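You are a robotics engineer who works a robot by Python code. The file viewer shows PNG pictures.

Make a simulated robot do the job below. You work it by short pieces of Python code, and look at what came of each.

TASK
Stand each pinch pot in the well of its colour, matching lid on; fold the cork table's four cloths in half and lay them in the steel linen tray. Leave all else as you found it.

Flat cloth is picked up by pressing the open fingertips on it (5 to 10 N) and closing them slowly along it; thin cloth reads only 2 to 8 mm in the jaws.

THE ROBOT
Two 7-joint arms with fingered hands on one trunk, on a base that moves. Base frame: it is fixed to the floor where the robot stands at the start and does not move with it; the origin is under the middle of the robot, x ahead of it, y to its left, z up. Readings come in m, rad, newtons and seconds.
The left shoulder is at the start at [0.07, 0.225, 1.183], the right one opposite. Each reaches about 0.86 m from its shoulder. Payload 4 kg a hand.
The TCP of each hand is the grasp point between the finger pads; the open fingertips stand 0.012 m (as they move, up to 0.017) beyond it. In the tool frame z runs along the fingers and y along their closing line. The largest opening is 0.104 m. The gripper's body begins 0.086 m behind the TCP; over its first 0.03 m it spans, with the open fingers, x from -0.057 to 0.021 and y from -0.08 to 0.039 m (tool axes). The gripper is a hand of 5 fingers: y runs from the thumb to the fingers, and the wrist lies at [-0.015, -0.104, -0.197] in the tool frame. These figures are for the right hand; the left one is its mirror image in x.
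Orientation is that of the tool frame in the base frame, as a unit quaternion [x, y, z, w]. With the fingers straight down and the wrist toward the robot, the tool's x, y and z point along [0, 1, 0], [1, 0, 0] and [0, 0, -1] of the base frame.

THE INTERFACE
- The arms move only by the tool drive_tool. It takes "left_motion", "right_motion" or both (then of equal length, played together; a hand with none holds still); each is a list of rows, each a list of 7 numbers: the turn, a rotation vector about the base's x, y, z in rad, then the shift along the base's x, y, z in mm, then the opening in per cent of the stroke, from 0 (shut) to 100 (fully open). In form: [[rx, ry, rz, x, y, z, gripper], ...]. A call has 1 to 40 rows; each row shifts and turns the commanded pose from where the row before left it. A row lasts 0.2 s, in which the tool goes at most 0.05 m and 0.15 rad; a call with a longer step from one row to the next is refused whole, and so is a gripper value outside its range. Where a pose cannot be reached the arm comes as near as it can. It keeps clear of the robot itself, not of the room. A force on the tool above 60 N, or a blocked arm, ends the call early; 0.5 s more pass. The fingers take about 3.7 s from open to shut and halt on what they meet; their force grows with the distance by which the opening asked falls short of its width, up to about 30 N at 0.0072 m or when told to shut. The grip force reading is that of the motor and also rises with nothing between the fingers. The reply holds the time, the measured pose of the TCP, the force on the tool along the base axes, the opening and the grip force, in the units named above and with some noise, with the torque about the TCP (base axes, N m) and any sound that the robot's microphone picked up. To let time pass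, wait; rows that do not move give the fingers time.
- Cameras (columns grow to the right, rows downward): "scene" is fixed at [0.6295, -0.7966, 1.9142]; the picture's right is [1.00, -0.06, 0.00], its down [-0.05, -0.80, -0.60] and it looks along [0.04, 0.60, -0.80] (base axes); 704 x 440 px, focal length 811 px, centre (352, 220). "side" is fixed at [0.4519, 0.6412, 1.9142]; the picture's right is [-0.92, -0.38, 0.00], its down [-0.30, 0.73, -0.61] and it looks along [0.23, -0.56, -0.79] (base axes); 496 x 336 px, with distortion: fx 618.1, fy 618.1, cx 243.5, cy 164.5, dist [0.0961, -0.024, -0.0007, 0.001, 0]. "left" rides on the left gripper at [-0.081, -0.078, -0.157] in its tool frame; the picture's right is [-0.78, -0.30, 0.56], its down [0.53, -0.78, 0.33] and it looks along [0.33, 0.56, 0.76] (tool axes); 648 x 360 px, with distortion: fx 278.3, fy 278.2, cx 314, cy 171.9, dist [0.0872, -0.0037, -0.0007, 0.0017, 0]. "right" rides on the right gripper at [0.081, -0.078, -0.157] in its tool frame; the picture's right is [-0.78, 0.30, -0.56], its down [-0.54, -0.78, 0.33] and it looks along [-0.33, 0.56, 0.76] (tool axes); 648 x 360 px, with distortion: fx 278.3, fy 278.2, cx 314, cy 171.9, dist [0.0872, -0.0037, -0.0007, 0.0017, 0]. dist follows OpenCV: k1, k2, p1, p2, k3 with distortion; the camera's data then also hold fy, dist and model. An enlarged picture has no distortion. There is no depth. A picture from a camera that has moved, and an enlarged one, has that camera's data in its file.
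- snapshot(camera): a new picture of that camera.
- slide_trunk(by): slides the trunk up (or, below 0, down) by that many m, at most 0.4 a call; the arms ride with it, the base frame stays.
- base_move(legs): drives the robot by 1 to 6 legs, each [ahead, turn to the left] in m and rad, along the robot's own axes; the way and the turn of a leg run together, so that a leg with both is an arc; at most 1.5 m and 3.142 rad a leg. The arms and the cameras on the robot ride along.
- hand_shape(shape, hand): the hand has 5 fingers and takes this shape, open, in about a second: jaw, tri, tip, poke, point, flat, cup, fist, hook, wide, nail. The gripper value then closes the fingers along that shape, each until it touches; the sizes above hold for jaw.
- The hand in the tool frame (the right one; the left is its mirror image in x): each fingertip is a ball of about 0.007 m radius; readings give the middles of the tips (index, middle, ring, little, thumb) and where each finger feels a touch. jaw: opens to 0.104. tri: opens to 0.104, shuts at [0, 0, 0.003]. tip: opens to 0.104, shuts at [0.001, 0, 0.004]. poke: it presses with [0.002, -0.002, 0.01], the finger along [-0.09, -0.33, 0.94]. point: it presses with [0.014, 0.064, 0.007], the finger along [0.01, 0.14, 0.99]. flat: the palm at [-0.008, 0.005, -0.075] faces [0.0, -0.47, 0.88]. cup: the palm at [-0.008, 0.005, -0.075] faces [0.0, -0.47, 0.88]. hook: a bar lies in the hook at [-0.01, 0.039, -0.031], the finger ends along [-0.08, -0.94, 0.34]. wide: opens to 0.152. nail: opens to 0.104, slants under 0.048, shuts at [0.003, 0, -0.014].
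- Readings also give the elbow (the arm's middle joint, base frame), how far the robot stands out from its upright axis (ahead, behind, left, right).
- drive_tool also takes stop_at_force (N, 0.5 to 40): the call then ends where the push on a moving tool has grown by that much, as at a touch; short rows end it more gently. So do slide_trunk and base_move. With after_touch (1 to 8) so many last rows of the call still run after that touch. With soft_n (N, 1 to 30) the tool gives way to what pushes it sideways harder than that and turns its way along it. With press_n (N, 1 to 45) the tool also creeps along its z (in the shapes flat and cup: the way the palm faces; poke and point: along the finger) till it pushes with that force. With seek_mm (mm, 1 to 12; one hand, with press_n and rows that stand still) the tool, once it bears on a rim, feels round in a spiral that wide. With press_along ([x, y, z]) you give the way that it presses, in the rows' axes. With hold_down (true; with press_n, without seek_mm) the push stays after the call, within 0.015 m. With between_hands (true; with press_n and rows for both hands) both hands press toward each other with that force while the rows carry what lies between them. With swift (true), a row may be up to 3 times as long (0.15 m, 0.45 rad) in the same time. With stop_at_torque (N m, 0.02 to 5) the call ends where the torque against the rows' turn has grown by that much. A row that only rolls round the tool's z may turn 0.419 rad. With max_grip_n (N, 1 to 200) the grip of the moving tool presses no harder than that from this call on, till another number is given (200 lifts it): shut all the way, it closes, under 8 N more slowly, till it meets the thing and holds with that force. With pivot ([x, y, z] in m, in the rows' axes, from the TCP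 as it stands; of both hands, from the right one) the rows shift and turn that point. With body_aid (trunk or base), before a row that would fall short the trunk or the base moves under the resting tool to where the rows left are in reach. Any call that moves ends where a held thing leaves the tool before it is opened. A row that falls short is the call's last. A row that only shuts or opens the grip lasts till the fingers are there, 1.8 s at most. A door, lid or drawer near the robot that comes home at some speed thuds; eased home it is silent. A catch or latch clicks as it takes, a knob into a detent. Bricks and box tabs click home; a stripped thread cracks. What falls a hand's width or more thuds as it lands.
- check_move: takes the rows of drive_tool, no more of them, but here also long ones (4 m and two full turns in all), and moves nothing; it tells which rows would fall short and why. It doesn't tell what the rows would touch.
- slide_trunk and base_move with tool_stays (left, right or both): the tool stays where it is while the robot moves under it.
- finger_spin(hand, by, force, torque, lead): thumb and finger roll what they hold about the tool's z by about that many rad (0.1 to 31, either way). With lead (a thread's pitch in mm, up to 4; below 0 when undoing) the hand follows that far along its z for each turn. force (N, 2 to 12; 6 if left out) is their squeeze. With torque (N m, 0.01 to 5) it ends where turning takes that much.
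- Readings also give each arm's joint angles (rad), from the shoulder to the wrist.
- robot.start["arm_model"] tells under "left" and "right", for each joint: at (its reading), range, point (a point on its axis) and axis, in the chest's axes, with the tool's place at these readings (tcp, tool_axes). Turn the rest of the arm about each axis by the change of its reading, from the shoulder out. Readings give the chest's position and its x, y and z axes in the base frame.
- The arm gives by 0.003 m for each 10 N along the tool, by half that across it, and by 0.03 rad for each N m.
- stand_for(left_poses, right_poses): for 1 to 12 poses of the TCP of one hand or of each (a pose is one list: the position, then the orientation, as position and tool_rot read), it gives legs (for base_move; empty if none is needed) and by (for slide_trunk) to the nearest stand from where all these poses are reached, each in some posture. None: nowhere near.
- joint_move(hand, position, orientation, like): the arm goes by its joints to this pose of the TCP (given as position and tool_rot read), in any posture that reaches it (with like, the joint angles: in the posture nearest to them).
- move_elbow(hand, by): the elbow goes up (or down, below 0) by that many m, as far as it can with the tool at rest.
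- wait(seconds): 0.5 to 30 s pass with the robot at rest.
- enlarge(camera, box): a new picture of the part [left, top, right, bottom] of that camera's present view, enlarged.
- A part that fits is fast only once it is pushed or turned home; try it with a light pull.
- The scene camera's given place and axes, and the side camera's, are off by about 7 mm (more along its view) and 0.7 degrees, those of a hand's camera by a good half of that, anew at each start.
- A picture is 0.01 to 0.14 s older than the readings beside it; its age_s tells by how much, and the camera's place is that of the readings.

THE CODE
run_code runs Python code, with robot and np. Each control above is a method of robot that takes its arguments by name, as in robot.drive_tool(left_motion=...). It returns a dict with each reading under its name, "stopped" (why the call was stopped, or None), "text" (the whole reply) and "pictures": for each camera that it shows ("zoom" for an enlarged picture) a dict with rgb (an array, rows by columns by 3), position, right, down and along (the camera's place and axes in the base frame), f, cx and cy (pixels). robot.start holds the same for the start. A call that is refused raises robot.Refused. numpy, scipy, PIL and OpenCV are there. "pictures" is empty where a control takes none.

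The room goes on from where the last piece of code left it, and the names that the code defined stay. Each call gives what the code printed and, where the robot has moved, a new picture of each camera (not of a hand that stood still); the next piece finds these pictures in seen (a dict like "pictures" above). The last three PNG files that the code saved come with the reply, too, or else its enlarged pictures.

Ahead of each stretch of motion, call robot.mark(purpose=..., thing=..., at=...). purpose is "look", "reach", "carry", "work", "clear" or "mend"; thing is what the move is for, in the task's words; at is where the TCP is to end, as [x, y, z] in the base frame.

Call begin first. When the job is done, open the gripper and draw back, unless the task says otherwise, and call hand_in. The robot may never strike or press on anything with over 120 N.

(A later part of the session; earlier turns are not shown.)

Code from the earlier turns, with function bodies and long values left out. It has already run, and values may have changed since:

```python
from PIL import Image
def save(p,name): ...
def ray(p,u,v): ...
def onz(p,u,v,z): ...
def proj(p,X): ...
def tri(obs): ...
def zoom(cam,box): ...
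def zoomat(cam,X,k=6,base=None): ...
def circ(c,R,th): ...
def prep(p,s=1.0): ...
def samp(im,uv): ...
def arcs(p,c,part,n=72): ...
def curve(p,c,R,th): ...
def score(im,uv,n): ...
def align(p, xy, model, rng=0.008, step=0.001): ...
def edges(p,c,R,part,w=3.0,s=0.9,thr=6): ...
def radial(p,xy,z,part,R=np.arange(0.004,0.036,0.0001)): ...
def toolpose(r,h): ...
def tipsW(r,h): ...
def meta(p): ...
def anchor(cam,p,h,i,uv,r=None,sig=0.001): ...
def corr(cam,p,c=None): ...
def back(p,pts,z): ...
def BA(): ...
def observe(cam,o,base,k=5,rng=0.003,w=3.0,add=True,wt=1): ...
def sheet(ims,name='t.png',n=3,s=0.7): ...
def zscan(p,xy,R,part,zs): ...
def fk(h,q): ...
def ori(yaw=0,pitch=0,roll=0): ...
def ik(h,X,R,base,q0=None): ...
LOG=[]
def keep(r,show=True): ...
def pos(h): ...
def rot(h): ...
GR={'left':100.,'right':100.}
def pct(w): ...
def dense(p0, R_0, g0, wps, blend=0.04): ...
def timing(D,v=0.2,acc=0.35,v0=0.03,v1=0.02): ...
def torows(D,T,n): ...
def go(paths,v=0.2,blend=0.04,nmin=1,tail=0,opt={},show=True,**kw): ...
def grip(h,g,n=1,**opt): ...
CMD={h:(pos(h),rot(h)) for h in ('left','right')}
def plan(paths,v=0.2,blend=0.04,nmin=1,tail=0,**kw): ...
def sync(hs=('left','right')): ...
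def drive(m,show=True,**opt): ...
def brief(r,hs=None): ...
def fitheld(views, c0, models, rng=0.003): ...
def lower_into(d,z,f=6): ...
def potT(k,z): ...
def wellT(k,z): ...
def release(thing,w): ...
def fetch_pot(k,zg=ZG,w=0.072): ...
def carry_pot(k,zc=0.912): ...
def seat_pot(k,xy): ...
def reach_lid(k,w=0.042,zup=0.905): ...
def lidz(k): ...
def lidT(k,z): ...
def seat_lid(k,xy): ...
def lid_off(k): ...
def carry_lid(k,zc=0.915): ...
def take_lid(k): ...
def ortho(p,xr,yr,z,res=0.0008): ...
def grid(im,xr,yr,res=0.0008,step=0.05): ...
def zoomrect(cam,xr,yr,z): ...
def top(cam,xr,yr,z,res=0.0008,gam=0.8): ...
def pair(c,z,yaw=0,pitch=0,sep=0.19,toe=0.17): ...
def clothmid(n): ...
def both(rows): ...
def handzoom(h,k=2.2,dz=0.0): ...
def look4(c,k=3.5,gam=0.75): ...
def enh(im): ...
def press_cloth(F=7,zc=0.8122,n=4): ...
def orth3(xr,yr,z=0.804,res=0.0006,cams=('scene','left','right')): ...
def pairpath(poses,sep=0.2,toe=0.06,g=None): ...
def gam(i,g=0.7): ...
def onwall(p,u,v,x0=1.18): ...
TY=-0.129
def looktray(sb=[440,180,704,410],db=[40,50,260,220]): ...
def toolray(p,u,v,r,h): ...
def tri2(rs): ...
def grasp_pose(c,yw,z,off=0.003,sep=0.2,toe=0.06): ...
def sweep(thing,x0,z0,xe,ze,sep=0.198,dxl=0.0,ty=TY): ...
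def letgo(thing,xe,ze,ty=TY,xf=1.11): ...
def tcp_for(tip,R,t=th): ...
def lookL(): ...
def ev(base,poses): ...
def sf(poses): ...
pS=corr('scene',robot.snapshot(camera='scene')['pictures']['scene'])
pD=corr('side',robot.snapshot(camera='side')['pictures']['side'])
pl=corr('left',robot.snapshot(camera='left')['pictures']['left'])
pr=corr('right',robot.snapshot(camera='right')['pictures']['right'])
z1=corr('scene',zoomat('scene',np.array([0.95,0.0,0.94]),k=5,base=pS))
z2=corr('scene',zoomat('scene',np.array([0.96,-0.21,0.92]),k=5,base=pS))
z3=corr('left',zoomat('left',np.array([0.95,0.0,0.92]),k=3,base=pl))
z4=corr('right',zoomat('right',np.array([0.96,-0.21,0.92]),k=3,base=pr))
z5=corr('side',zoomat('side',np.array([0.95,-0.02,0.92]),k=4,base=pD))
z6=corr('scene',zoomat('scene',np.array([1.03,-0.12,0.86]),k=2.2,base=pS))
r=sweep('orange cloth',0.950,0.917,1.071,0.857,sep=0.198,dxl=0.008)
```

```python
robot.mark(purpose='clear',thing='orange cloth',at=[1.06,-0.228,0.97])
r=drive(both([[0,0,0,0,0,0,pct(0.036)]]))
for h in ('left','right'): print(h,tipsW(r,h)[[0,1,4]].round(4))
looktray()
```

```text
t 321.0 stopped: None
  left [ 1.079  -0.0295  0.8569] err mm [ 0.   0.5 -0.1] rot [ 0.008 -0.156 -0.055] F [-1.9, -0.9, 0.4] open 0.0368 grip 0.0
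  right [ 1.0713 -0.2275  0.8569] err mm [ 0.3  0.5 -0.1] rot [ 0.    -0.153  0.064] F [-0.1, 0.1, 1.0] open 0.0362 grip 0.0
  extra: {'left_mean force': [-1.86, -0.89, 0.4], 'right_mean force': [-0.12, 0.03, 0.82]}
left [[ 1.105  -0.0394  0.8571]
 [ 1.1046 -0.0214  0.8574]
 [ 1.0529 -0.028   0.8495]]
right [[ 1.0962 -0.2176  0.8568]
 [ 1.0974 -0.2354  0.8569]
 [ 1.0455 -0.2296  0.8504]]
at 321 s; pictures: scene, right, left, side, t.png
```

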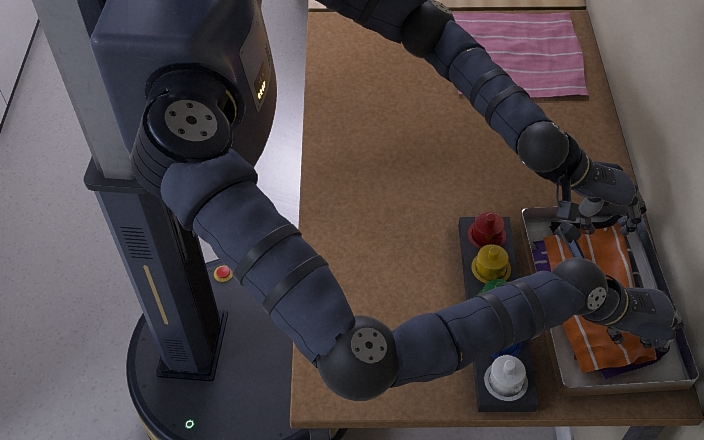

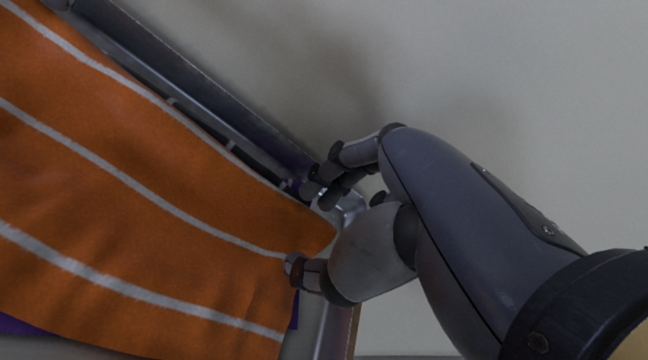

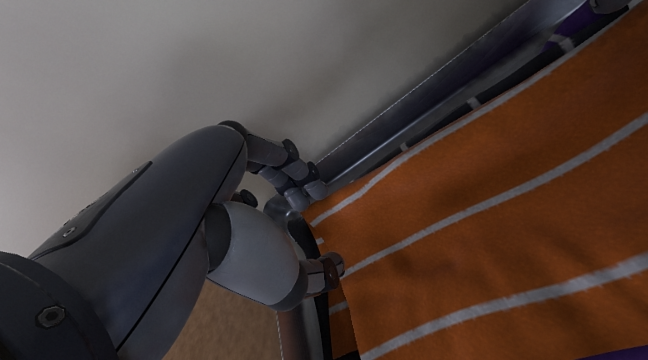

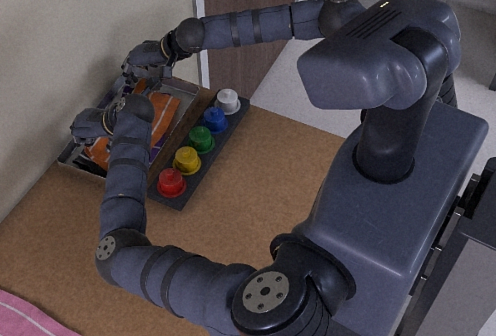

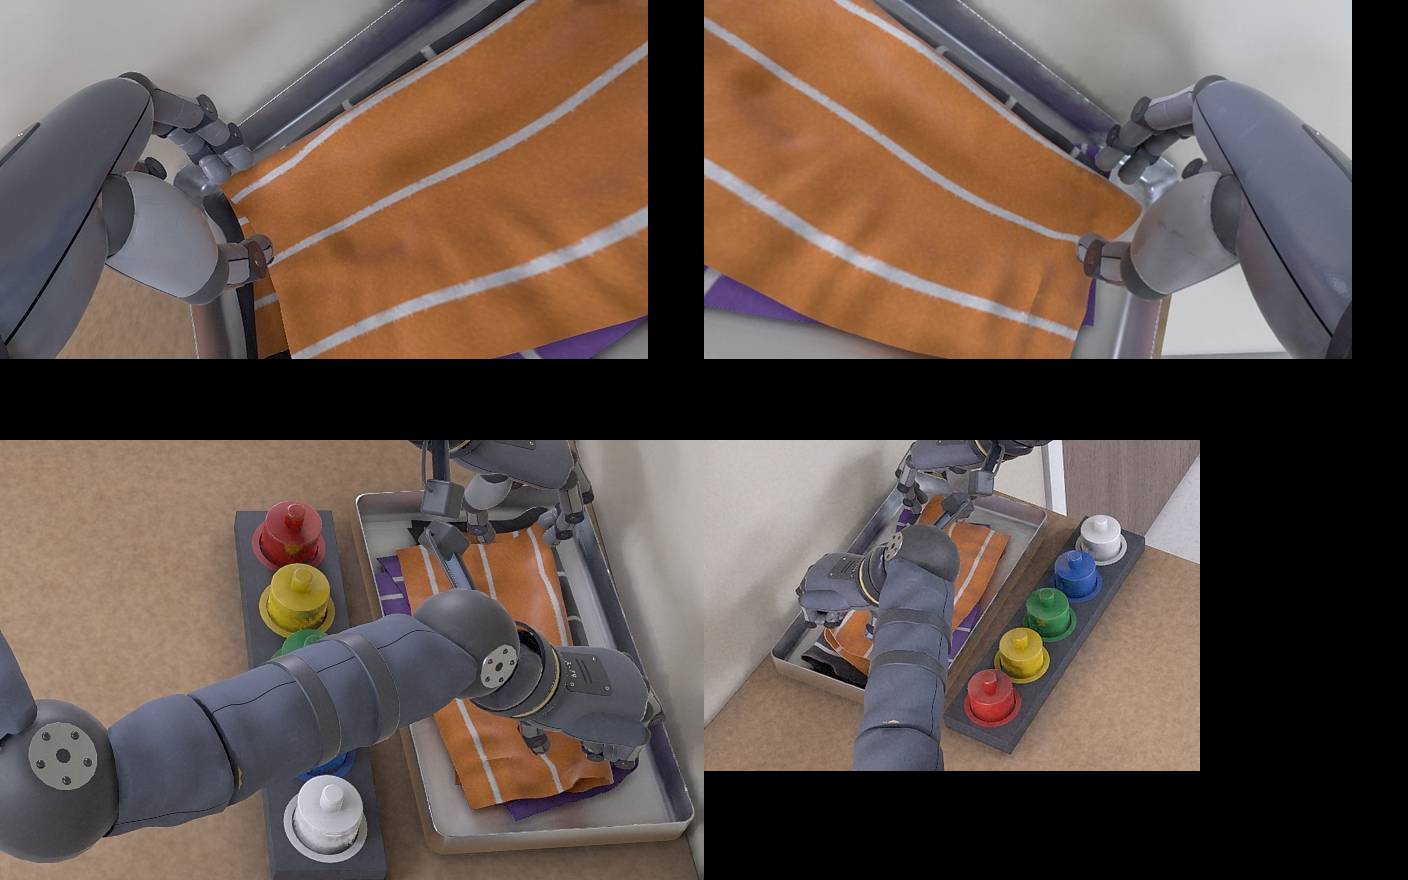

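```python
print([ (j['range']) for j in robot.start['arm_model']['left']['joints']] if 'joints' in robot.start['arm_model']['left'] else robot.start['arm_model']['left'])
for hd in (-0.163,0.0,0.1,0.2,0.3,0.4):
    ev((0.4224,0.1226,hd,1.1836),[(1.038,0.459,0.81,-0.08,0.01),(1.0,0.43,1.0,-0.08,0.25),(0.95,TY,0.917,0,0.25),(1.075,TY,0.86,0,0.15)])
```

```text
{'at': [0.97354, 0.74787, -1.10252, 2.29371, 0.62291, -1.70885, 1.24983], 'range': [[-1.15192, 2.96706], [-0.40143, 2.56563], [-2.56563, 2.56563], [0.03491, 2.51327], [-2.86234, 2.86234], [-2.00713, 2.00713], [-3.00197, 3.00197]], 'point': [[0.0698, 0.1551, 0.0001], [0.0698, 0.2251, 0.0001], [0.1298, 0.2924, -0.0407], [0.285, 0.4364, -0.1353], [0.3205, 0.3446, -0.1116], [0.3554, 0.1464, -0.0491], [0.3885, 0.1464, -0.093]], 'axis': [[0.0, -1.0, 0.0], [0.5623, 0.0, 0.827], [-0.6063, -0.68, 0.4123], [-0.2479, -0.331, -0.9105], [-0.1654, 0.9405, -0.2969], [-0.7582, -0.3138, -0.5715], [-0.6019, -0.0001, 0.7986]], 'slides': [False, False, False, False, False, False, False], 'tcp': [0.4598, 0.1315, -0.2463], 'tool_axes': [[0.0014, 1.0, 0.0012], [1.0, -0.0014, 0.0001], [0.0001, 0.0012, -1.0]]}
(0.4224, 0.1226, -0.163) (1.038, 0.459, 0.81)  | l q2 0.78 q4 1.38 q6 -1.12 q7 -0.23 e 0.000 elb [0.64 0.55 0.96] | r q2 -0.35 q4 0.93 q6 -0.98 q7 1.38 e 0.056 elb [ 0.74 -0.02  1.05]
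(0.4224, 0.1226, -0.163) (1.0, 0.43, 1.0)  | l q2 0.76 q4 1.90 q6 -1.45 q7 -0.10 e 0.000 elb [0.63 0.55 0.96] | r q2 -0.35 q4 1.25 q6 -1.38 q7 1.51 e 0.021 elb [ 0.77 -0.03  1.16]
(0.4224, 0.1226, -0.163) (0.95, -0.129, 0.917)  | l q2 0.08 q4 1.72 q6 -1.76 q7 1.35 e 0.000 elb [0.81 0.29 1.01] | r q2 1.14 q4 1.97 q6 -0.80 q7 0.89 e 0.000 elb [ 0.54 -0.42  1.12]
(0.4224, 0.1226, -0.163) (1.075, -0.129, 0.86)  | l q2 0.02 q4 1.16 q6 -1.32 q7 1.20 e 0.000 elb [0.81 0.27 1.03] | r q2 0.75 q4 1.33 q6 -0.70 q7 0.57 e 0.000 elb [ 0.66 -0.36  1.09]
(0.4224, 0.1226, 0.0) (1.038, 0.459, 0.81)  | l q2 0.81 q4 1.26 q6 -0.99 q7 -0.14 e 0.000 elb [0.63 0.58 1.  ] | r q2 -0.35 q4 0.78 q6 -1.10 q7 1.39 e 0.023 elb [0.77 0.03 1.06]
(0.4224, 0.1226, 0.0) (1.0, 0.43, 1.0)  | l q2 0.85 q4 1.81 q6 -1.29 q7 0.04 e 0.000 elb [0.6 0.6 1. ] | r q2 -0.30 q4 1.21 q6 -1.57 q7 1.49 e 0.000 elb [0.8  0.01 1.15]
(0.4224, 0.1226, 0.0) (0.95, -0.129, 0.917)  | l q2 -0.09 q4 1.57 q6 -1.65 q7 1.37 e 0.000 elb [0.78 0.3  1.03] | r q2 1.42 q4 2.09 q6 -0.73 q7 1.05 e 0.000 elb [ 0.55 -0.43  1.15]
(0.4224, 0.1226, 0.0) (1.075, -0.129, 0.86)  | l q2 -0.22 q4 0.91 q6 -1.19 q7 1.17 e 0.000 elb [0.78 0.26 1.05] | r q2 1.01 q4 1.50 q6 -0.71 q7 0.65 e 0.000 elb [ 0.66 -0.37  1.09]
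(0.4224, 0.1226, 0.1) (1.038, 0.459, 0.81)  | l q2 0.70 q4 1.16 q6 -0.98 q7 -0.16 e 0.000 elb [0.63 0.57 1.  ] | r q2 -0.35 q4 0.68 q6 -1.16 q7 1.38 e 0.006 elb [0.78 0.07 1.07]
(0.4224, 0.1226, 0.1) (1.0, 0.43, 1.0)  | l q2 0.85 q4 1.74 q6 -1.21 q7 0.09 e 0.000 elb [0.59 0.61 1.02] | r q2 -0.17 q4 1.33 q6 -1.67 q7 1.49 e 0.000 elb [0.82 0.01 1.14]
(0.4224, 0.1226, 0.1) (0.95, -0.129, 0.917)  | l q2 -0.20 q4 1.47 q6 -1.58 q7 1.37 e 0.000 elb [0.76 0.3  1.05] | r q2 1.59 q4 2.14 q6 -0.67 q7 1.15 e 0.000 elb [ 0.56 -0.42  1.18]
(0.4224, 0.1226, 0.1) (1.075, -0.129, 0.86)  | l q2 -0.35 q4 0.76 q6 -1.05 q7 1.23 e 0.003 elb [0.77 0.25 1.09] | r q2 1.18 q4 1.58 q6 -0.65 q7 0.76 e 0.000 elb [ 0.67 -0.38  1.12]
(0.4224, 0.1226, 0.2) (1.038, 0.459, 0.81)  | l q2 0.59 q4 1.04 q6 -0.93 q7 -0.18 e 0.000 elb [0.63 0.57 1.02] | r q2 -0.22 q4 0.79 q6 -1.25 q7 1.42 e 0.000 elb [0.81 0.07 1.06]
(0.4224, 0.1226, 0.2) (1.0, 0.43, 1.0)  | l q2 0.74 q4 1.65 q6 -1.20 q7 0.07 e 0.000 elb [0.59 0.61 1.02] | r q2 -0.03 q4 1.44 q6 -1.70 q7 1.59 e 0.000 elb [0.85 0.01 1.15]
(0.4224, 0.1226, 0.2) (0.95, -0.129, 0.917)  | l q2 -0.31 q4 1.38 q6 -1.52 q7 1.29 e 0.000 elb [0.74 0.29 1.04] | r q2 1.76 q4 2.19 q6 -0.62 q7 1.21 e 0.000 elb [ 0.56 -0.41  1.2 ]
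(0.4224, 0.1226, 0.2) (1.075, -0.129, 0.86)  | l q2 -0.35 q4 0.86 q6 -0.97 q7 1.24 e 0.022 elb [0.75 0.28 1.08] | r q2 1.35 q4 1.65 q6 -0.60 q7 0.85 e 0.000 elb [ 0.68 -0.38  1.14]
(0.4224, 0.1226, 0.3) (1.038, 0.459, 0.81)  | l q2 0.44 q4 0.88 q6 -0.91 q7 -0.24 e 0.000 elb [0.63 0.56 1.03] | r q2 -0.05 q4 0.97 q6 -1.33 q7 1.49 e 0.000 elb [0.83 0.05 1.06]
(0.4224, 0.1226, 0.3) (1.0, 0.43, 1.0)  | l q2 0.65 q4 1.56 q6 -1.15 q7 0.07 e 0.000 elb [0.58 0.61 1.04] | r q2 0.09 q4 1.55 q6 -1.80 q7 1.57 e 0.000 elb [0.87 0.01 1.13]
(0.4224, 0.1226, 0.3) (0.95, -0.129, 0.917)  | l q2 -0.35 q4 1.37 q6 -1.40 q7 1.39 e 0.009 elb [0.73 0.31 1.07] | r q2 1.93 q4 2.22 q6 -0.58 q7 1.18 e 0.000 elb [ 0.56 -0.4   1.2 ]
(0.4224, 0.1226, 0.3) (1.075, -0.129, 0.86)  | l q2 -0.35 q4 0.94 q6 -0.89 q7 1.23 e 0.044 elb [0.73 0.31 1.07] | r q2 1.51 q4 1.71 q6 -0.53 q7 0.95 e 0.000 elb [ 0.69 -0.37  1.16]
(0.4224, 0.1226, 0.4) (1.038, 0.459, 0.81)  | l q2 0.24 q4 0.68 q6 -0.90 q7 -0.37 e 0.000 elb [0.64 0.53 1.04] | r q2 0.11 q4 1.13 q6 -1.40 q7 1.54 e 0.000 elb [0.86 0.05 1.05]
(0.4224, 0.1226, 0.4) (1.0, 0.43, 1.0)  | l q2 0.56 q4 1.45 q6 -1.06 q7 0.08 e 0.000 elb [0.57 0.61 1.06] | r q2 0.22 q4 1.65 q6 -1.87 q7 1.59 e 0.000 elb [0.89 0.02 1.12]
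(0.4224, 0.1226, 0.4) (0.95, -0.129, 0.917)  | l q2 -0.35 q4 1.41 q6 -1.28 q7 1.34 e 0.025 elb [0.7  0.34 1.06] | r q2 2.08 q4 2.24 q6 -0.45 q7 1.94 e 0.000 elb [ 0.61 -0.37  1.3 ]
(0.4224, 0.1226, 0.4) (1.075, -0.129, 0.86)  | l q2 -0.35 q4 1.02 q6 -0.82 q7 1.22 e 0.067 elb [0.7  0.34 1.06] | r q2 1.66 q4 1.75 q6 -0.46 q7 1.05 e 0.000 elb [ 0.7  -0.36  1.19]
at 321 s; pictures: none, as the robot has not moved
```

```python
g0=pct(0.036); g=pct(0.083)
w={h:[(CMD[h][0]+[-0.002,0,0.045],CMD[h][1],g0)] for h in ('left','right')}
w2=pairpath([(1.0,-0.04,0.965,-0.15,0.1)],g=pct(0.06))
for h in w: w[h]+=w2[h]
m=plan(w,v=0.14,blend=0.025)
ck=robot.check_move(**m)['text']; print(len(m['left_motion']),ck)
if 'every row is in reach' in ck:
    robot.mark(purpose='clear',thing='orange cloth',at=list(map(float,w['right'][-1][0])))
    r=drive(m)
    looktray()
```

```text
9 every row is in reach
left fingertips at the last pose, as now bent (base frame): [[1.037, 0.045, 0.963], [1.041, 0.062, 0.963], [1.007, 0.086, 1.019], [1.008, 0.098, 1.027], [0.989, 0.064, 0.959]]
right fingertips at the last pose, as now bent (base frame): [[1.011, -0.132, 0.964], [1.009, -0.15, 0.964], [0.97, -0.162, 1.02], [0.966, -0.173, 1.026], [0.959, -0.136, 0.96]]
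t 323.2 stopped: None
  left [1.015  0.0592 0.9645] err mm [ 0.1  0.3 -0.5] rot [-0.009 -0.102 -0.208] F [-0.1, -1.8, -0.7] open 0.0592 grip 0.0
  right [ 0.9851 -0.1388  0.9654] err mm [0.  0.1 0.4] rot [-0.008 -0.099 -0.086] F [2.0, -0.6, -0.4] open 0.0595 grip 0.0
at 323 s; pictures: scene, right, left, side, t.png
```

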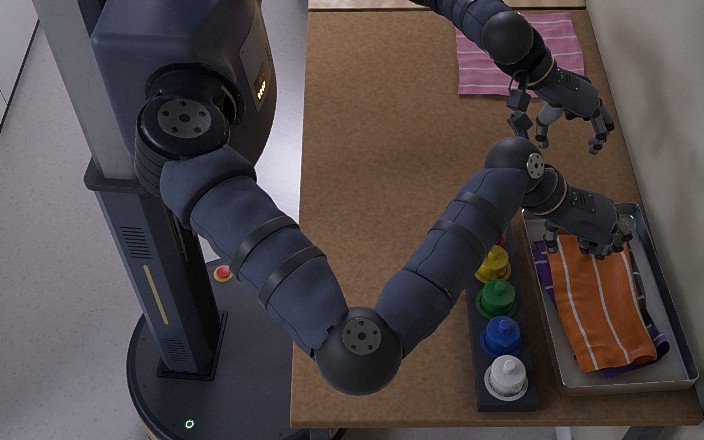

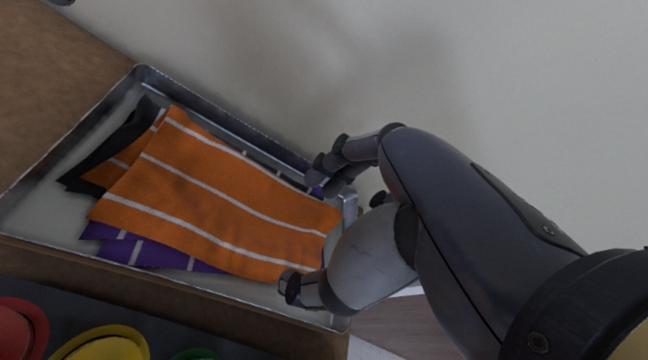

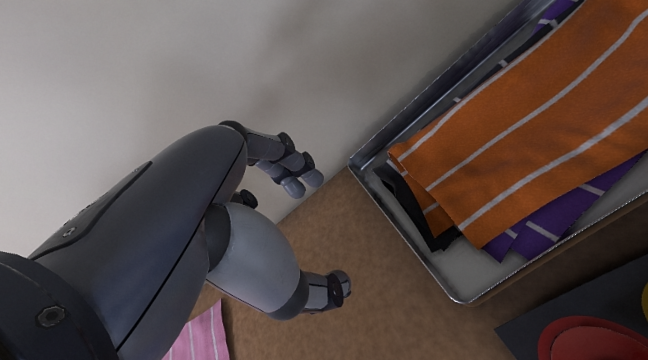

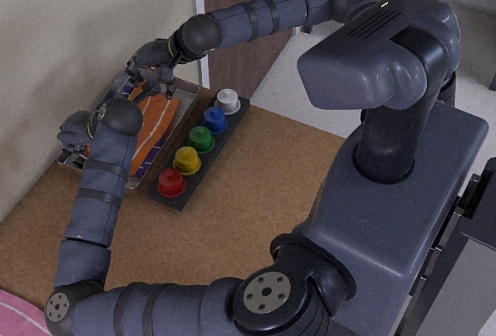

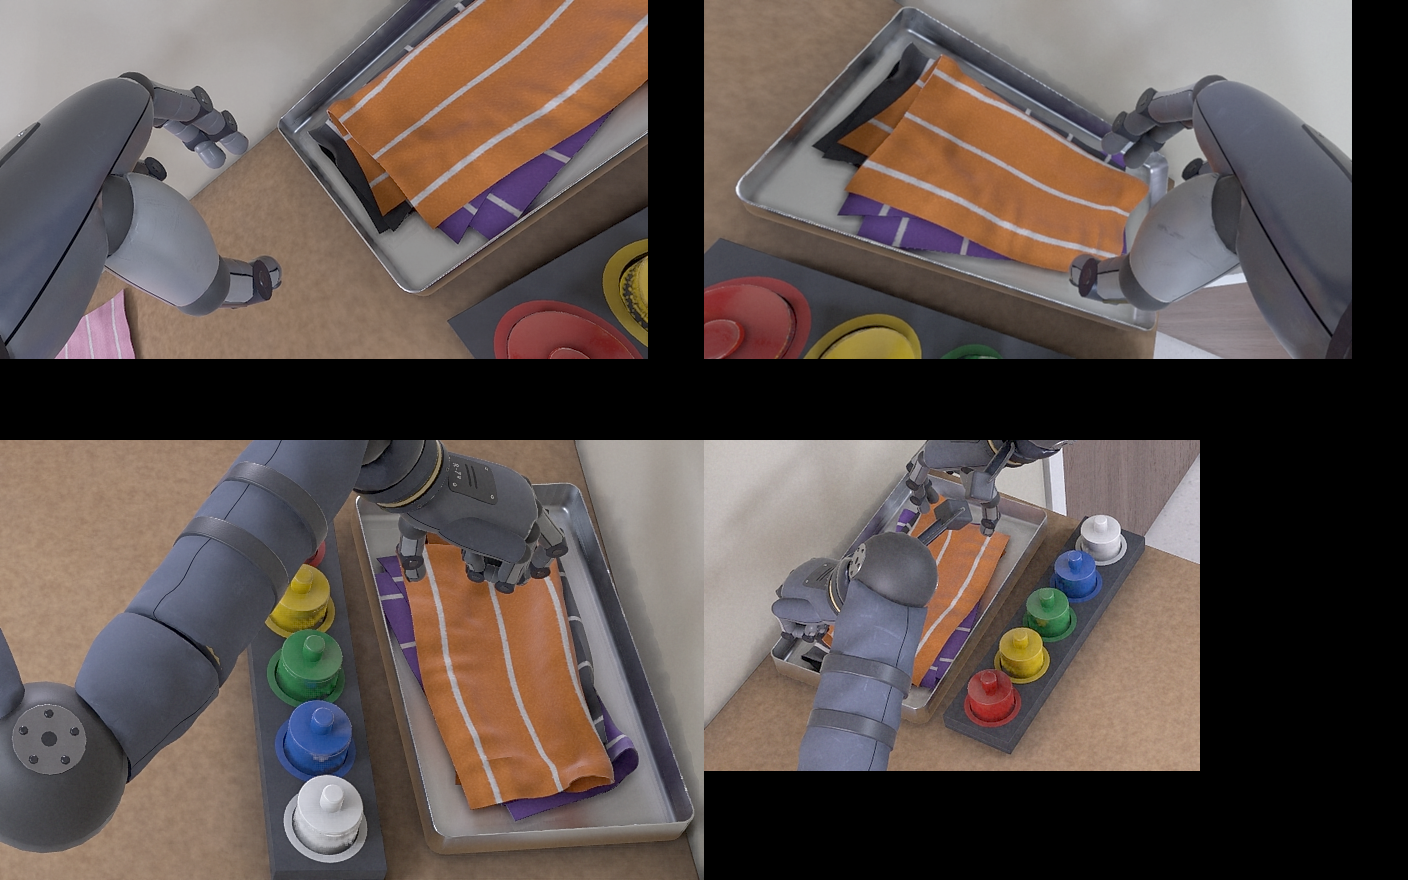

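```python
pl=corr('left',robot.snapshot(camera='left')['pictures']['left']); pr=corr('right',robot.snapshot(camera='right')['pictures']['right'])
pS=corr('scene',robot.snapshot(camera='scene')['pictures']['scene']); pD=corr('side',robot.snapshot(camera='side')['pictures']['side'])
z1=corr('left',zoomat('left',np.array([1.04,-0.01,0.825]),k=3.5,base=pl))
z2=corr('right',zoomat('right',np.array([1.04,-0.01,0.825]),k=3.5,base=pr))
z3=corr('scene',zoomat('scene',np.array([1.05,-0.24,0.82]),k=5,base=pS))
z4=corr('side',zoomat('side',np.array([1.03,-0.22,0.82]),k=5,base=pD))
sheet([gam(i['rgb']) for i in [z1,z2,z3,z4]],n=2,s=1)
```

```text
at 323 s; pictures: t.png
```

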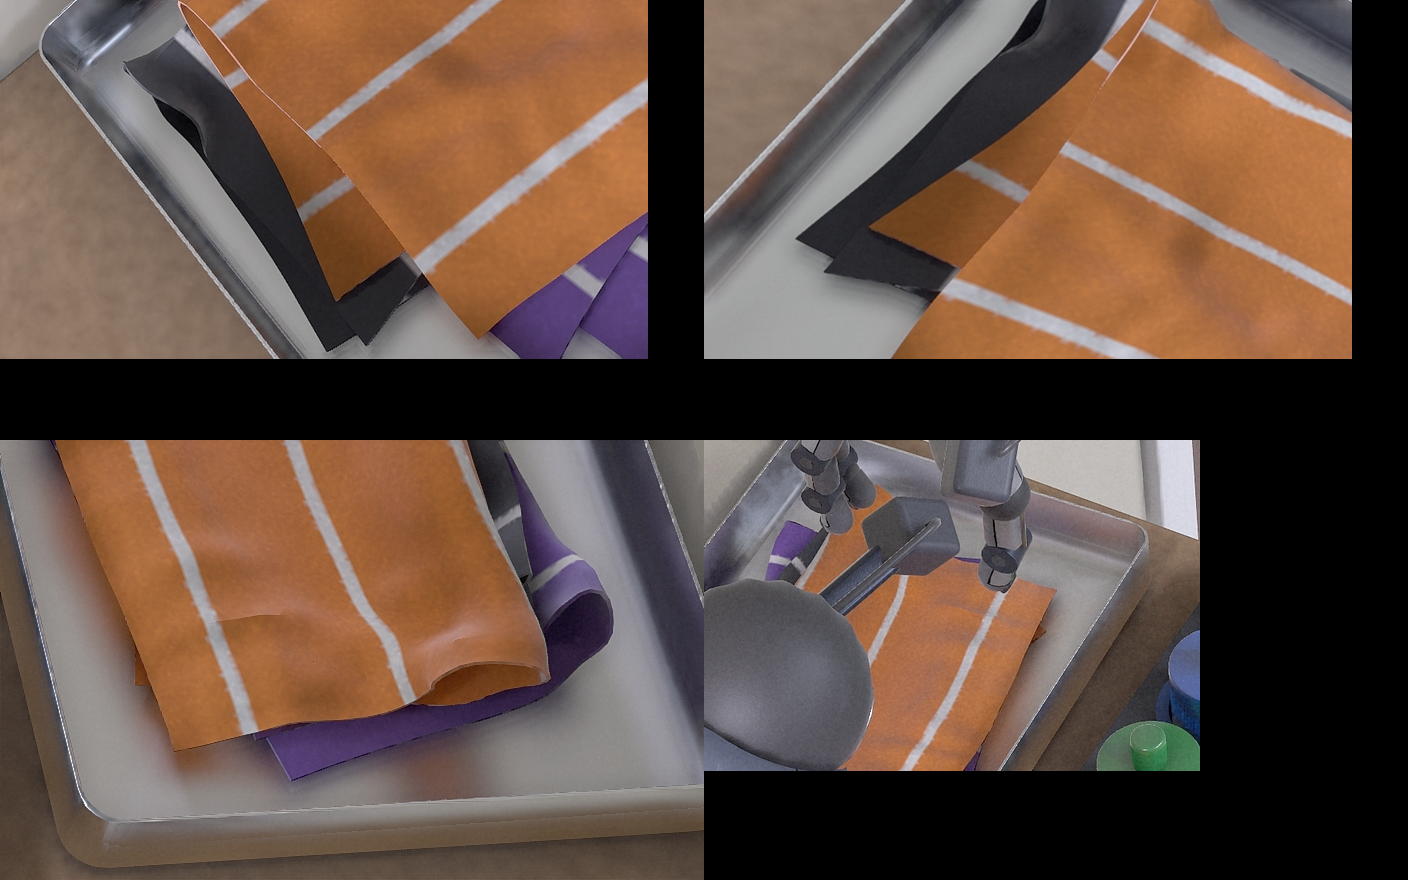

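```python
a=tri([(z1,337,300),(z2,869-704,229)]); print('L bottom corner',a)
b=tri([(z1,481,339),(pr,89,218)]); print('L top corner',b, np.linalg.norm(a[0]-b[0]))
print('L top stripe1',tri([(z1,419,266),(z2,948-704,286)]))
print('L top stripe2',tri([(z1,312,134),(z2,1065-704,149)]))
print('L top stripe3',tri([(z1,215,28),(z2,1148-704,25)]))
print('grey L',tri([(z1,329,351),(z2,795-704,238)]),tri([(z1,366,346),(z2,823-704,272)]))
c=tri([(z3,175,750-440),(z4,1055-704,590-440)]); d=tri([(z3,135,685-440),(z4,1047-704,632-440)]); print('R top',c,'R bottom',d,np.linalg.norm(c[0]-d[0]))
```

```text
L bottom corner (array([1.0192, 0.014 , 0.8056]), [0.0, 0.0])
L top corner (array([ 0.9916, -0.0088,  0.7934]), [0.0011, 0.0011]) 0.037942061428151375
L top stripe1 (array([ 1.0102, -0.01  ,  0.8127]), [0.0001, 0.0001])
L top stripe2 (array([ 1.06  , -0.0148,  0.8166]), [0.0, 0.0])
L top stripe3 (array([ 1.1015, -0.0161,  0.8349]), [0.0004, 0.0004])
grey L (array([1.009 , 0.0255, 0.8069]), [0.0003, 0.0003]) (array([1.0049, 0.0166, 0.803 ]), [0.0001, 0.0001])
R top (array([ 0.9943, -0.259 ,  0.8076]), [0.0002, 0.0002]) R bottom (array([ 0.9879, -0.2352,  0.8038]), [0.0005, 0.0005]) 0.02490461913696571
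at 323 s; pictures: none, as the robot has not moved
```

```python
z1=corr('left',zoomat('left',np.array([1.04,-0.01,0.82]),k=2.4,base=pl))
z2=corr('right',zoomat('right',np.array([1.04,-0.01,0.82]),k=2.4,base=pr))
xr,yr=(0.95,1.15),(-0.09,0.05); res=0.00028
ims=[]
for zz in (0.808,):
    for p in (z1,z2):
        im=ortho(p,xr,yr,zz,res); ims.append(grid((255*(im/255.)**0.6).astype(np.uint8),xr,yr,res,step=0.02))
Image.fromarray(np.hstack(ims)).save('o.png')
sheet([gam(i['rgb']) for i in [z1,z2]],n=2,s=1.1)
```

```text
at 323 s; pictures: o.png, t.png
```

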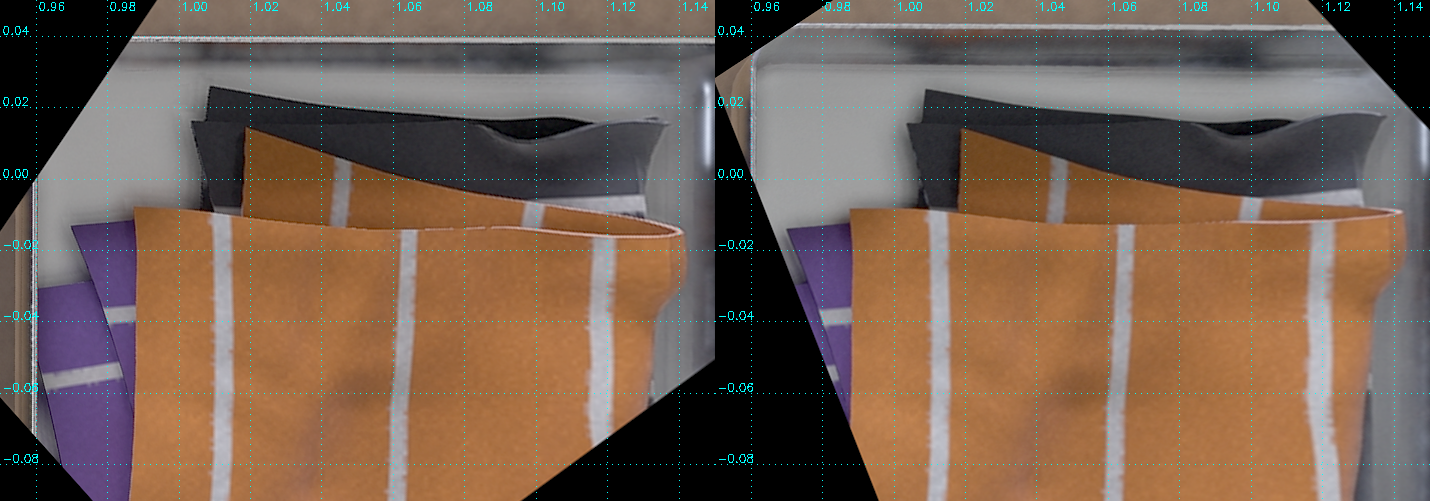

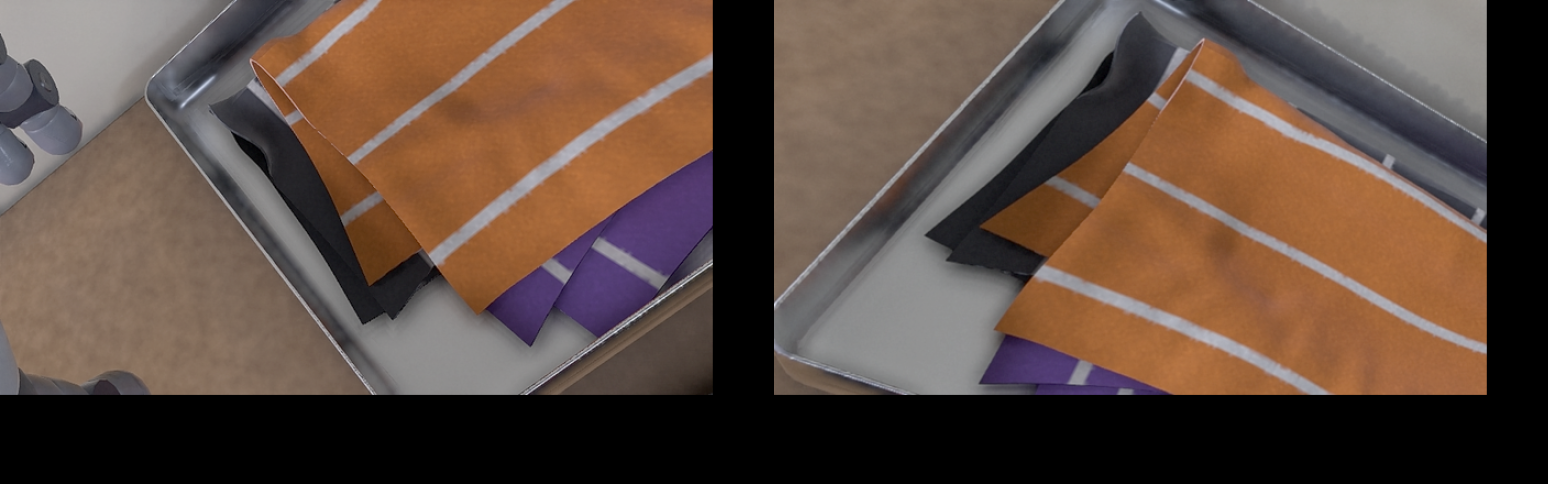

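```python
for q in LOG:
    if 270<q.get('t',0)<296 and 'left_fingertips' in q:
        print(q['t'],q['stopped'] and q['stopped'][:30], 'L',tipsW(q,'left')[[0,4]].round(4).tolist(),q['left_contact_force'],'R',tipsW(q,'right')[[4]].round(4).tolist(),q['right_contact_force'])
z5=corr('side',zoomat('side',np.array([1.08,-0.01,0.83]),k=6,base=pD))
z6=corr('scene',zoomat('scene',np.array([1.08,-0.02,0.83]),k=6,base=pS))
sheet([gam(i['rgb']) for i in [z5,z6]],n=2,s=1.1)
```

```text
273.4 None L [[1.095, -0.0439, 0.837], [1.0831, -0.0372, 0.843]] [-1.1, 0.3, 0.1] R [[1.0731, -0.2289, 0.8348]] [-0.9, 0.3, 1.0]
274.6 None L [[1.0984, -0.0404, 0.8383], [1.0675, -0.0303, 0.8333]] [-0.9, 0.5, 0.9] R [[1.0737, -0.2296, 0.8318]] [0.2, -0.7, 1.3]
277.7 None L [[1.0841, -0.0097, 0.9646], [1.0361, 0.002, 0.9583]] [0.4, -0.4, -0.6] R [[1.0352, -0.2013, 0.9553]] [1.2, -1.0, 0.4]
280.1 None L [[1.1238, -0.0086, 0.8435], [1.0789, 0.0032, 0.8257]] [-1.1, 0.2, 0.3] R [[1.0352, -0.2011, 0.9552]] [0.9, -1.5, 0.6]
281.6 None L [[1.1227, -0.0084, 0.831], [1.0781, 0.0032, 0.8134]] [-0.1, -0.8, 4.3] R [[1.0347, -0.2011, 0.9556]] [0.9, -1.5, 0.4]
282.8 None L [[1.1231, -0.0083, 0.8318], [1.0775, 0.003, 0.8137]] [0.7, -0.8, 4.6] R [[1.0349, -0.2011, 0.9555]] [0.9, -1.6, 0.4]
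284.7 None L [[1.0988, -0.0082, 0.8318], [1.0541, 0.0029, 0.8141]] [2.1, -0.8, 2.3] R [[1.0349, -0.2012, 0.9555]] [0.9, -1.5, 0.4]
286.9 None L [[1.0988, -0.0078, 0.8321], [1.0537, 0.0036, 0.8134]] [1.9, -0.3, 3.5] R [[1.0311, -0.2535, 0.8303]] [1.0, -0.6, 1.8]
288.3 None L [[1.0986, -0.0076, 0.8322], [1.0535, 0.0038, 0.8135]] [2.0, -0.5, 2.2] R [[1.031, -0.2536, 0.8139]] [-0.5, -1.0, 5.0]
289.2 None L [[1.0986, -0.0077, 0.8321], [1.0535, 0.0037, 0.8134]] [1.9, -0.2, 2.5] R [[1.031, -0.2537, 0.8136]] [-0.1, -1.3, 4.4]
291.3 None L [[1.0689, -0.0062, 0.8321], [1.0239, 0.0052, 0.8133]] [2.5, -1.0, 4.0] R [[1.0308, -0.2538, 0.8136]] [0.1, -1.3, 4.5]
294.2 None L [[1.006, 0.0079, 0.9868], [0.9325, 0.023, 0.9801]] [1.4, -1.0, -0.8] R [[0.9333, -0.2031, 0.9796]] [0.4, -1.1, 0.4]
at 323 s; pictures: t.png
```

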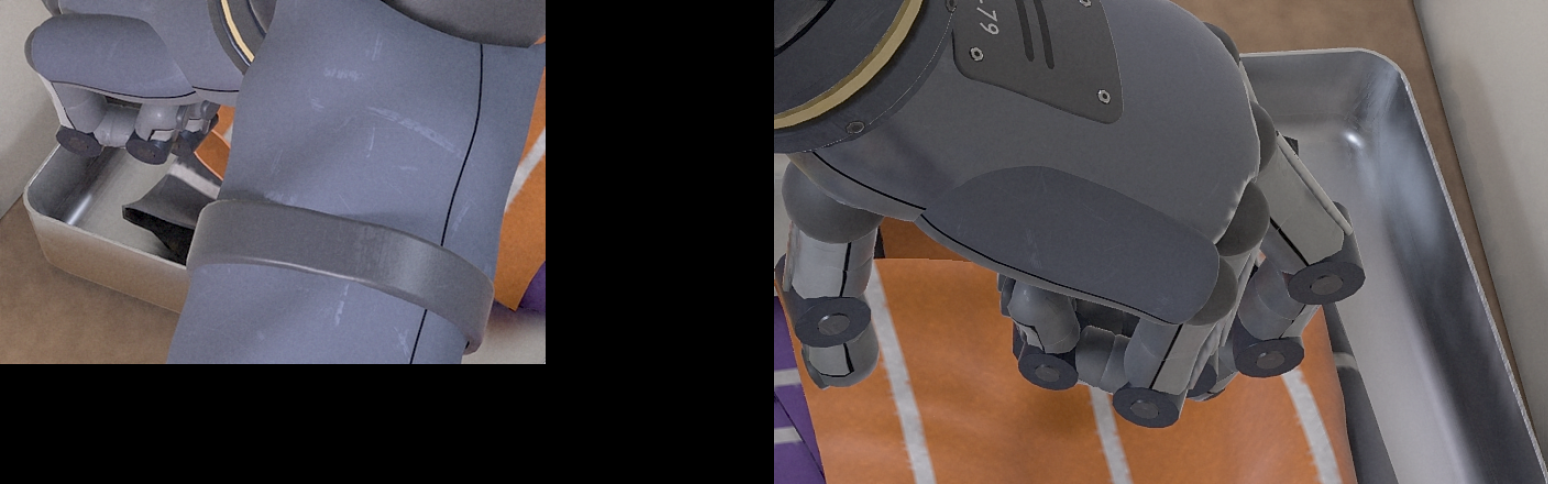

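```python
robot.mark(purpose='reach',thing='pink cloth',at=[1.03,0.359,0.811])
r=robot.base_move(legs=[[0,0.45]]); keep(r,False); sync(); brief(r)
print(r['robot x, y, heading'],r['chest position'])
orth3((0.86,1.22),(0.28,0.64),z=0.803,res=0.0007,cams=('scene','left','right'))
```

```text
t 325.3 stopped: None
  left [0.9826 0.3258 0.9644] err mm [0. 0. 0.] rot [ 0.014 -0.099  0.247] F [0.6, -1.3, 0.0] open 0.0592 grip 0.1
  right [1.0424 0.1348 0.9649] err mm [0. 0. 0.] rot [ 0.014 -0.097  0.366] F [1.7, -0.7, 1.5] open 0.0595 grip 0.0
[0.4203, 0.1212, 0.3] [0.4221, 0.1229, 1.1836]
at 325 s; pictures: scene, right, left, side, o.png
```

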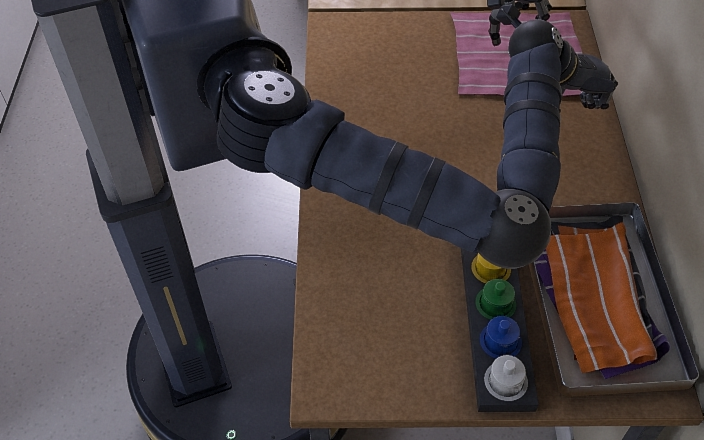

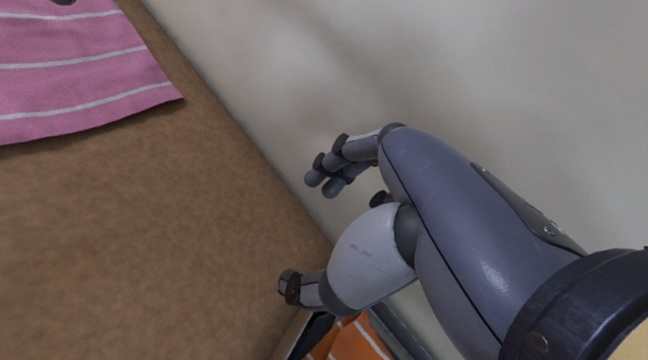

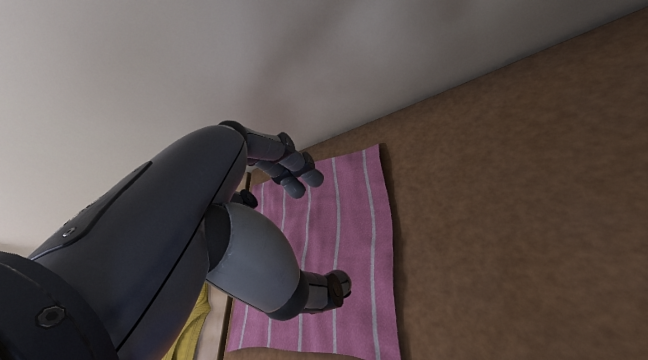

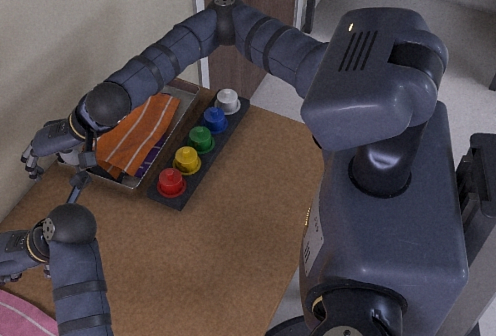

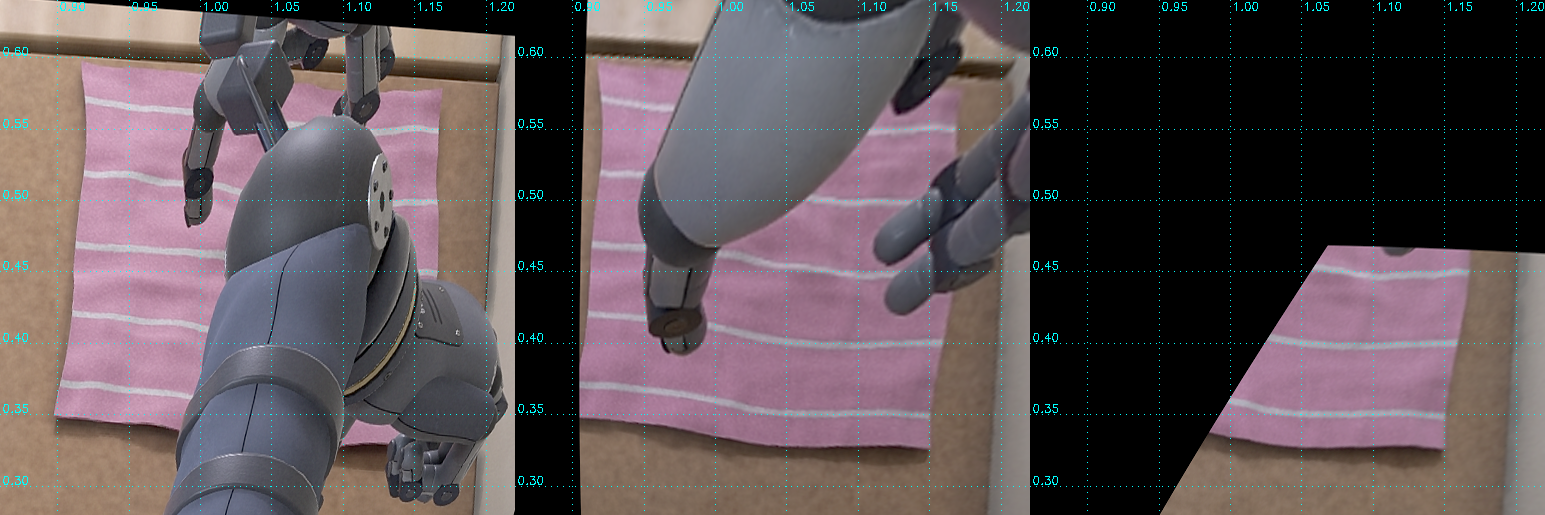

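```python
cP=np.array([1.034,0.4538]); yP=-0.082
def gp(z,off=0.004):
    cc=cP+off*np.array([np.cos(yP),np.sin(yP)])
    return {'left':pair(cc,z,yP,0.010,0.2,0.06)['left'],'right':pair(cc,z,yP,0.010,0.2,0.06)['right']}
G=gp(0.828); Gh=gp(0.865); g=pct(0.085)
w={h:[(Gh[h][0],Gh[h][1],g),(G[h][0],G[h][1],g)] for h in G}
m=plan(w,v=0.18,blend=0.035,tail=2)
ck=robot.check_move(**m)['text']; print(len(m['left_motion']),ck)
if 'every row is in reach' in ck:
    r=drive(m)
    for h in ('left','right'): print(h,tipsW(r,h)[[0,1,4]].round(4), r[h+'_joint angles'])
    orth3((0.86,1.22),(0.28,0.64),z=0.803,res=0.0007,cams=('scene','left','right'))
```

```text
13 every row is in reach
left fingertips at the last pose, as now bent (base frame): [[1.08, 0.539, 0.825], [1.084, 0.556, 0.825], [1.042, 0.578, 0.883], [1.042, 0.59, 0.89], [1.008, 0.558, 0.825]]
right fingertips at the last pose, as now bent (base frame): [[1.067, 0.362, 0.824], [1.067, 0.344, 0.824], [1.022, 0.329, 0.884], [1.019, 0.318, 0.89], [0.993, 0.354, 0.825]]
t 328.3 stopped: None
  left [1.0461 0.5533 0.8279] err mm [-0.1  0.2 -0.1] rot [ 0.003 -0.011 -0.142] F [-0.8, 0.1, 0.9] open 0.0845 grip 0.0
  right [1.0301 0.3537 0.8279] err mm [ 0.3 -0.1 -0.1] rot [-0.003 -0.008 -0.017] F [1.9, -0.4, 1.3] open 0.0854 grip 0.0
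  extra: {'left_mean force': [-0.43, 0.36, 0.56], 'right_mean force': [1.8, -0.64, 1.16]}
left [[1.0941 0.5371 0.8243]
 [1.0959 0.5543 0.8249]
 [0.9964 0.5617 0.8242]] [1.038, 0.499, -0.969, 0.951, 1.103, -0.895, -0.154]
right [[1.0803 0.3618 0.8239]
 [1.079  0.345  0.824 ]
 [0.9795 0.3545 0.8246]] [1.194, -0.026, -1.473, 1.031, 0.538, -1.372, 1.473]
at 328 s; pictures: scene, right, left, side, o.png
```

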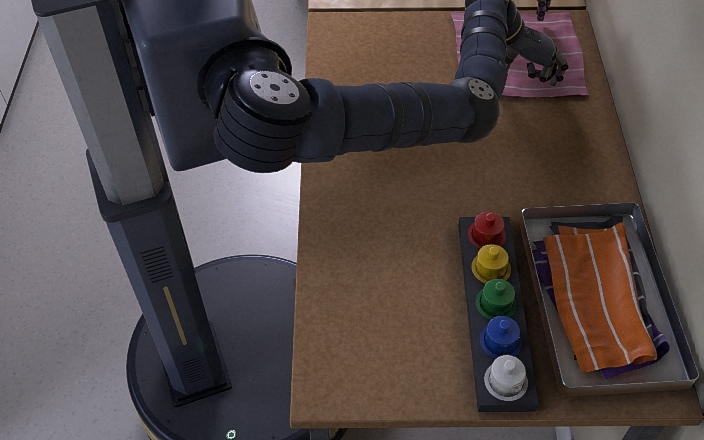

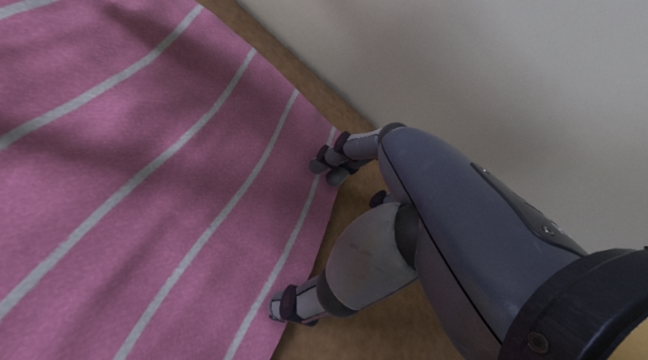

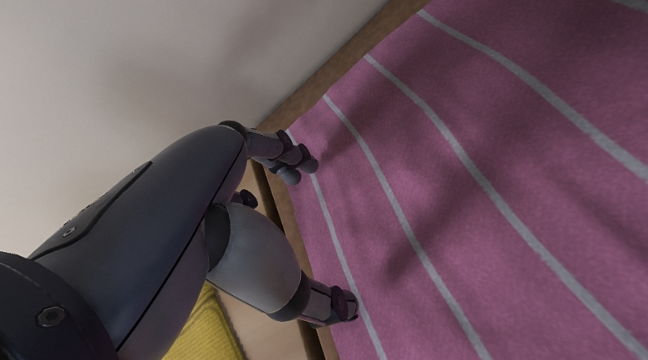

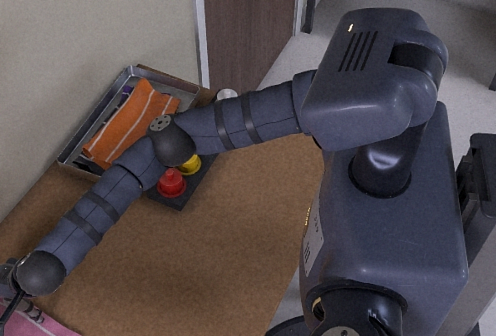

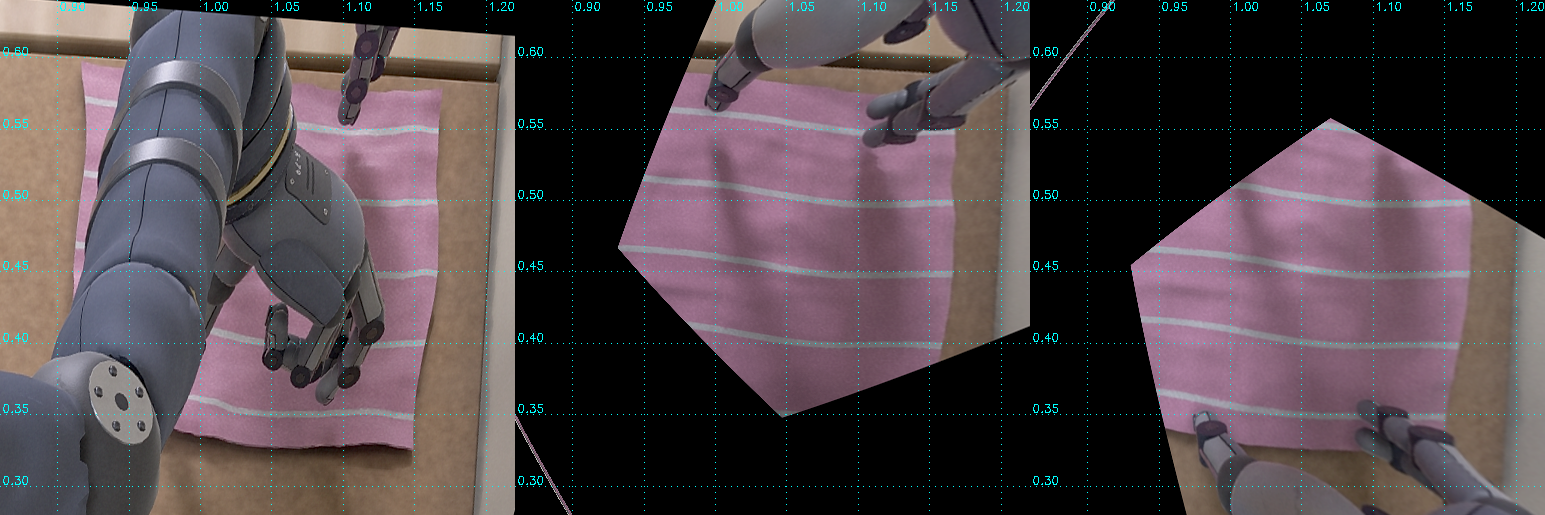

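```python
robot.mark(purpose='work',thing='pink cloth',at=[1.030,0.354,0.811])
k=np.array([0.2,0.25,0.22,0.16,0.11,0.06]); m={}
ax=np.array([np.sin(yP),-np.cos(yP),0])  # +pitch axis
for h,dp in (('left',0.0),('right',0.007)):
    dz=(0.8105-pos(h)[2])*1000
    m[h+'_motion']=[[*map(float,ax*dp*a),0,0,float(dz*a),GR[h]] for a in k]
drive(m,show=False)
r=drive({h+'_motion':[[0,0,0,0,0,0,GR[h]]]*4 for h in ('left','right')},press_n=8)
for h in ('left','right'): print(h,tipsW(r,h)[[0,1,4]].round(4), r[h+'_ft_torque'])
```

```text
t 331.1 stopped: None
  left [1.0464 0.5528 0.8109] err mm [0. 0. 0.] rot [ 0.004 -0.016 -0.142] F [0.6, 0.6, 8.0] open 0.0846 grip 0.0
  right [1.0294 0.3538 0.8114] err mm [0. 0. 0.] rot [-0.003 -0.014 -0.016] F [2.1, 0.2, 7.6] open 0.0851 grip 0.1
  extra: {'left_mean force': [0.74, 0.5, 5.46], 'right_mean force': [1.57, 0.04, 6.21]}
left [[1.094  0.537  0.8074]
 [1.0957 0.5553 0.8078]
 [0.9963 0.56   0.8066]] [0.08, -0.05, 0.36]
right [[1.0796 0.362  0.8077]
 [1.0789 0.3442 0.8087]
 [0.979  0.3555 0.8076]] [0.06, 0.43, 0.28]
at 331 s; pictures: scene, right, left, side
```

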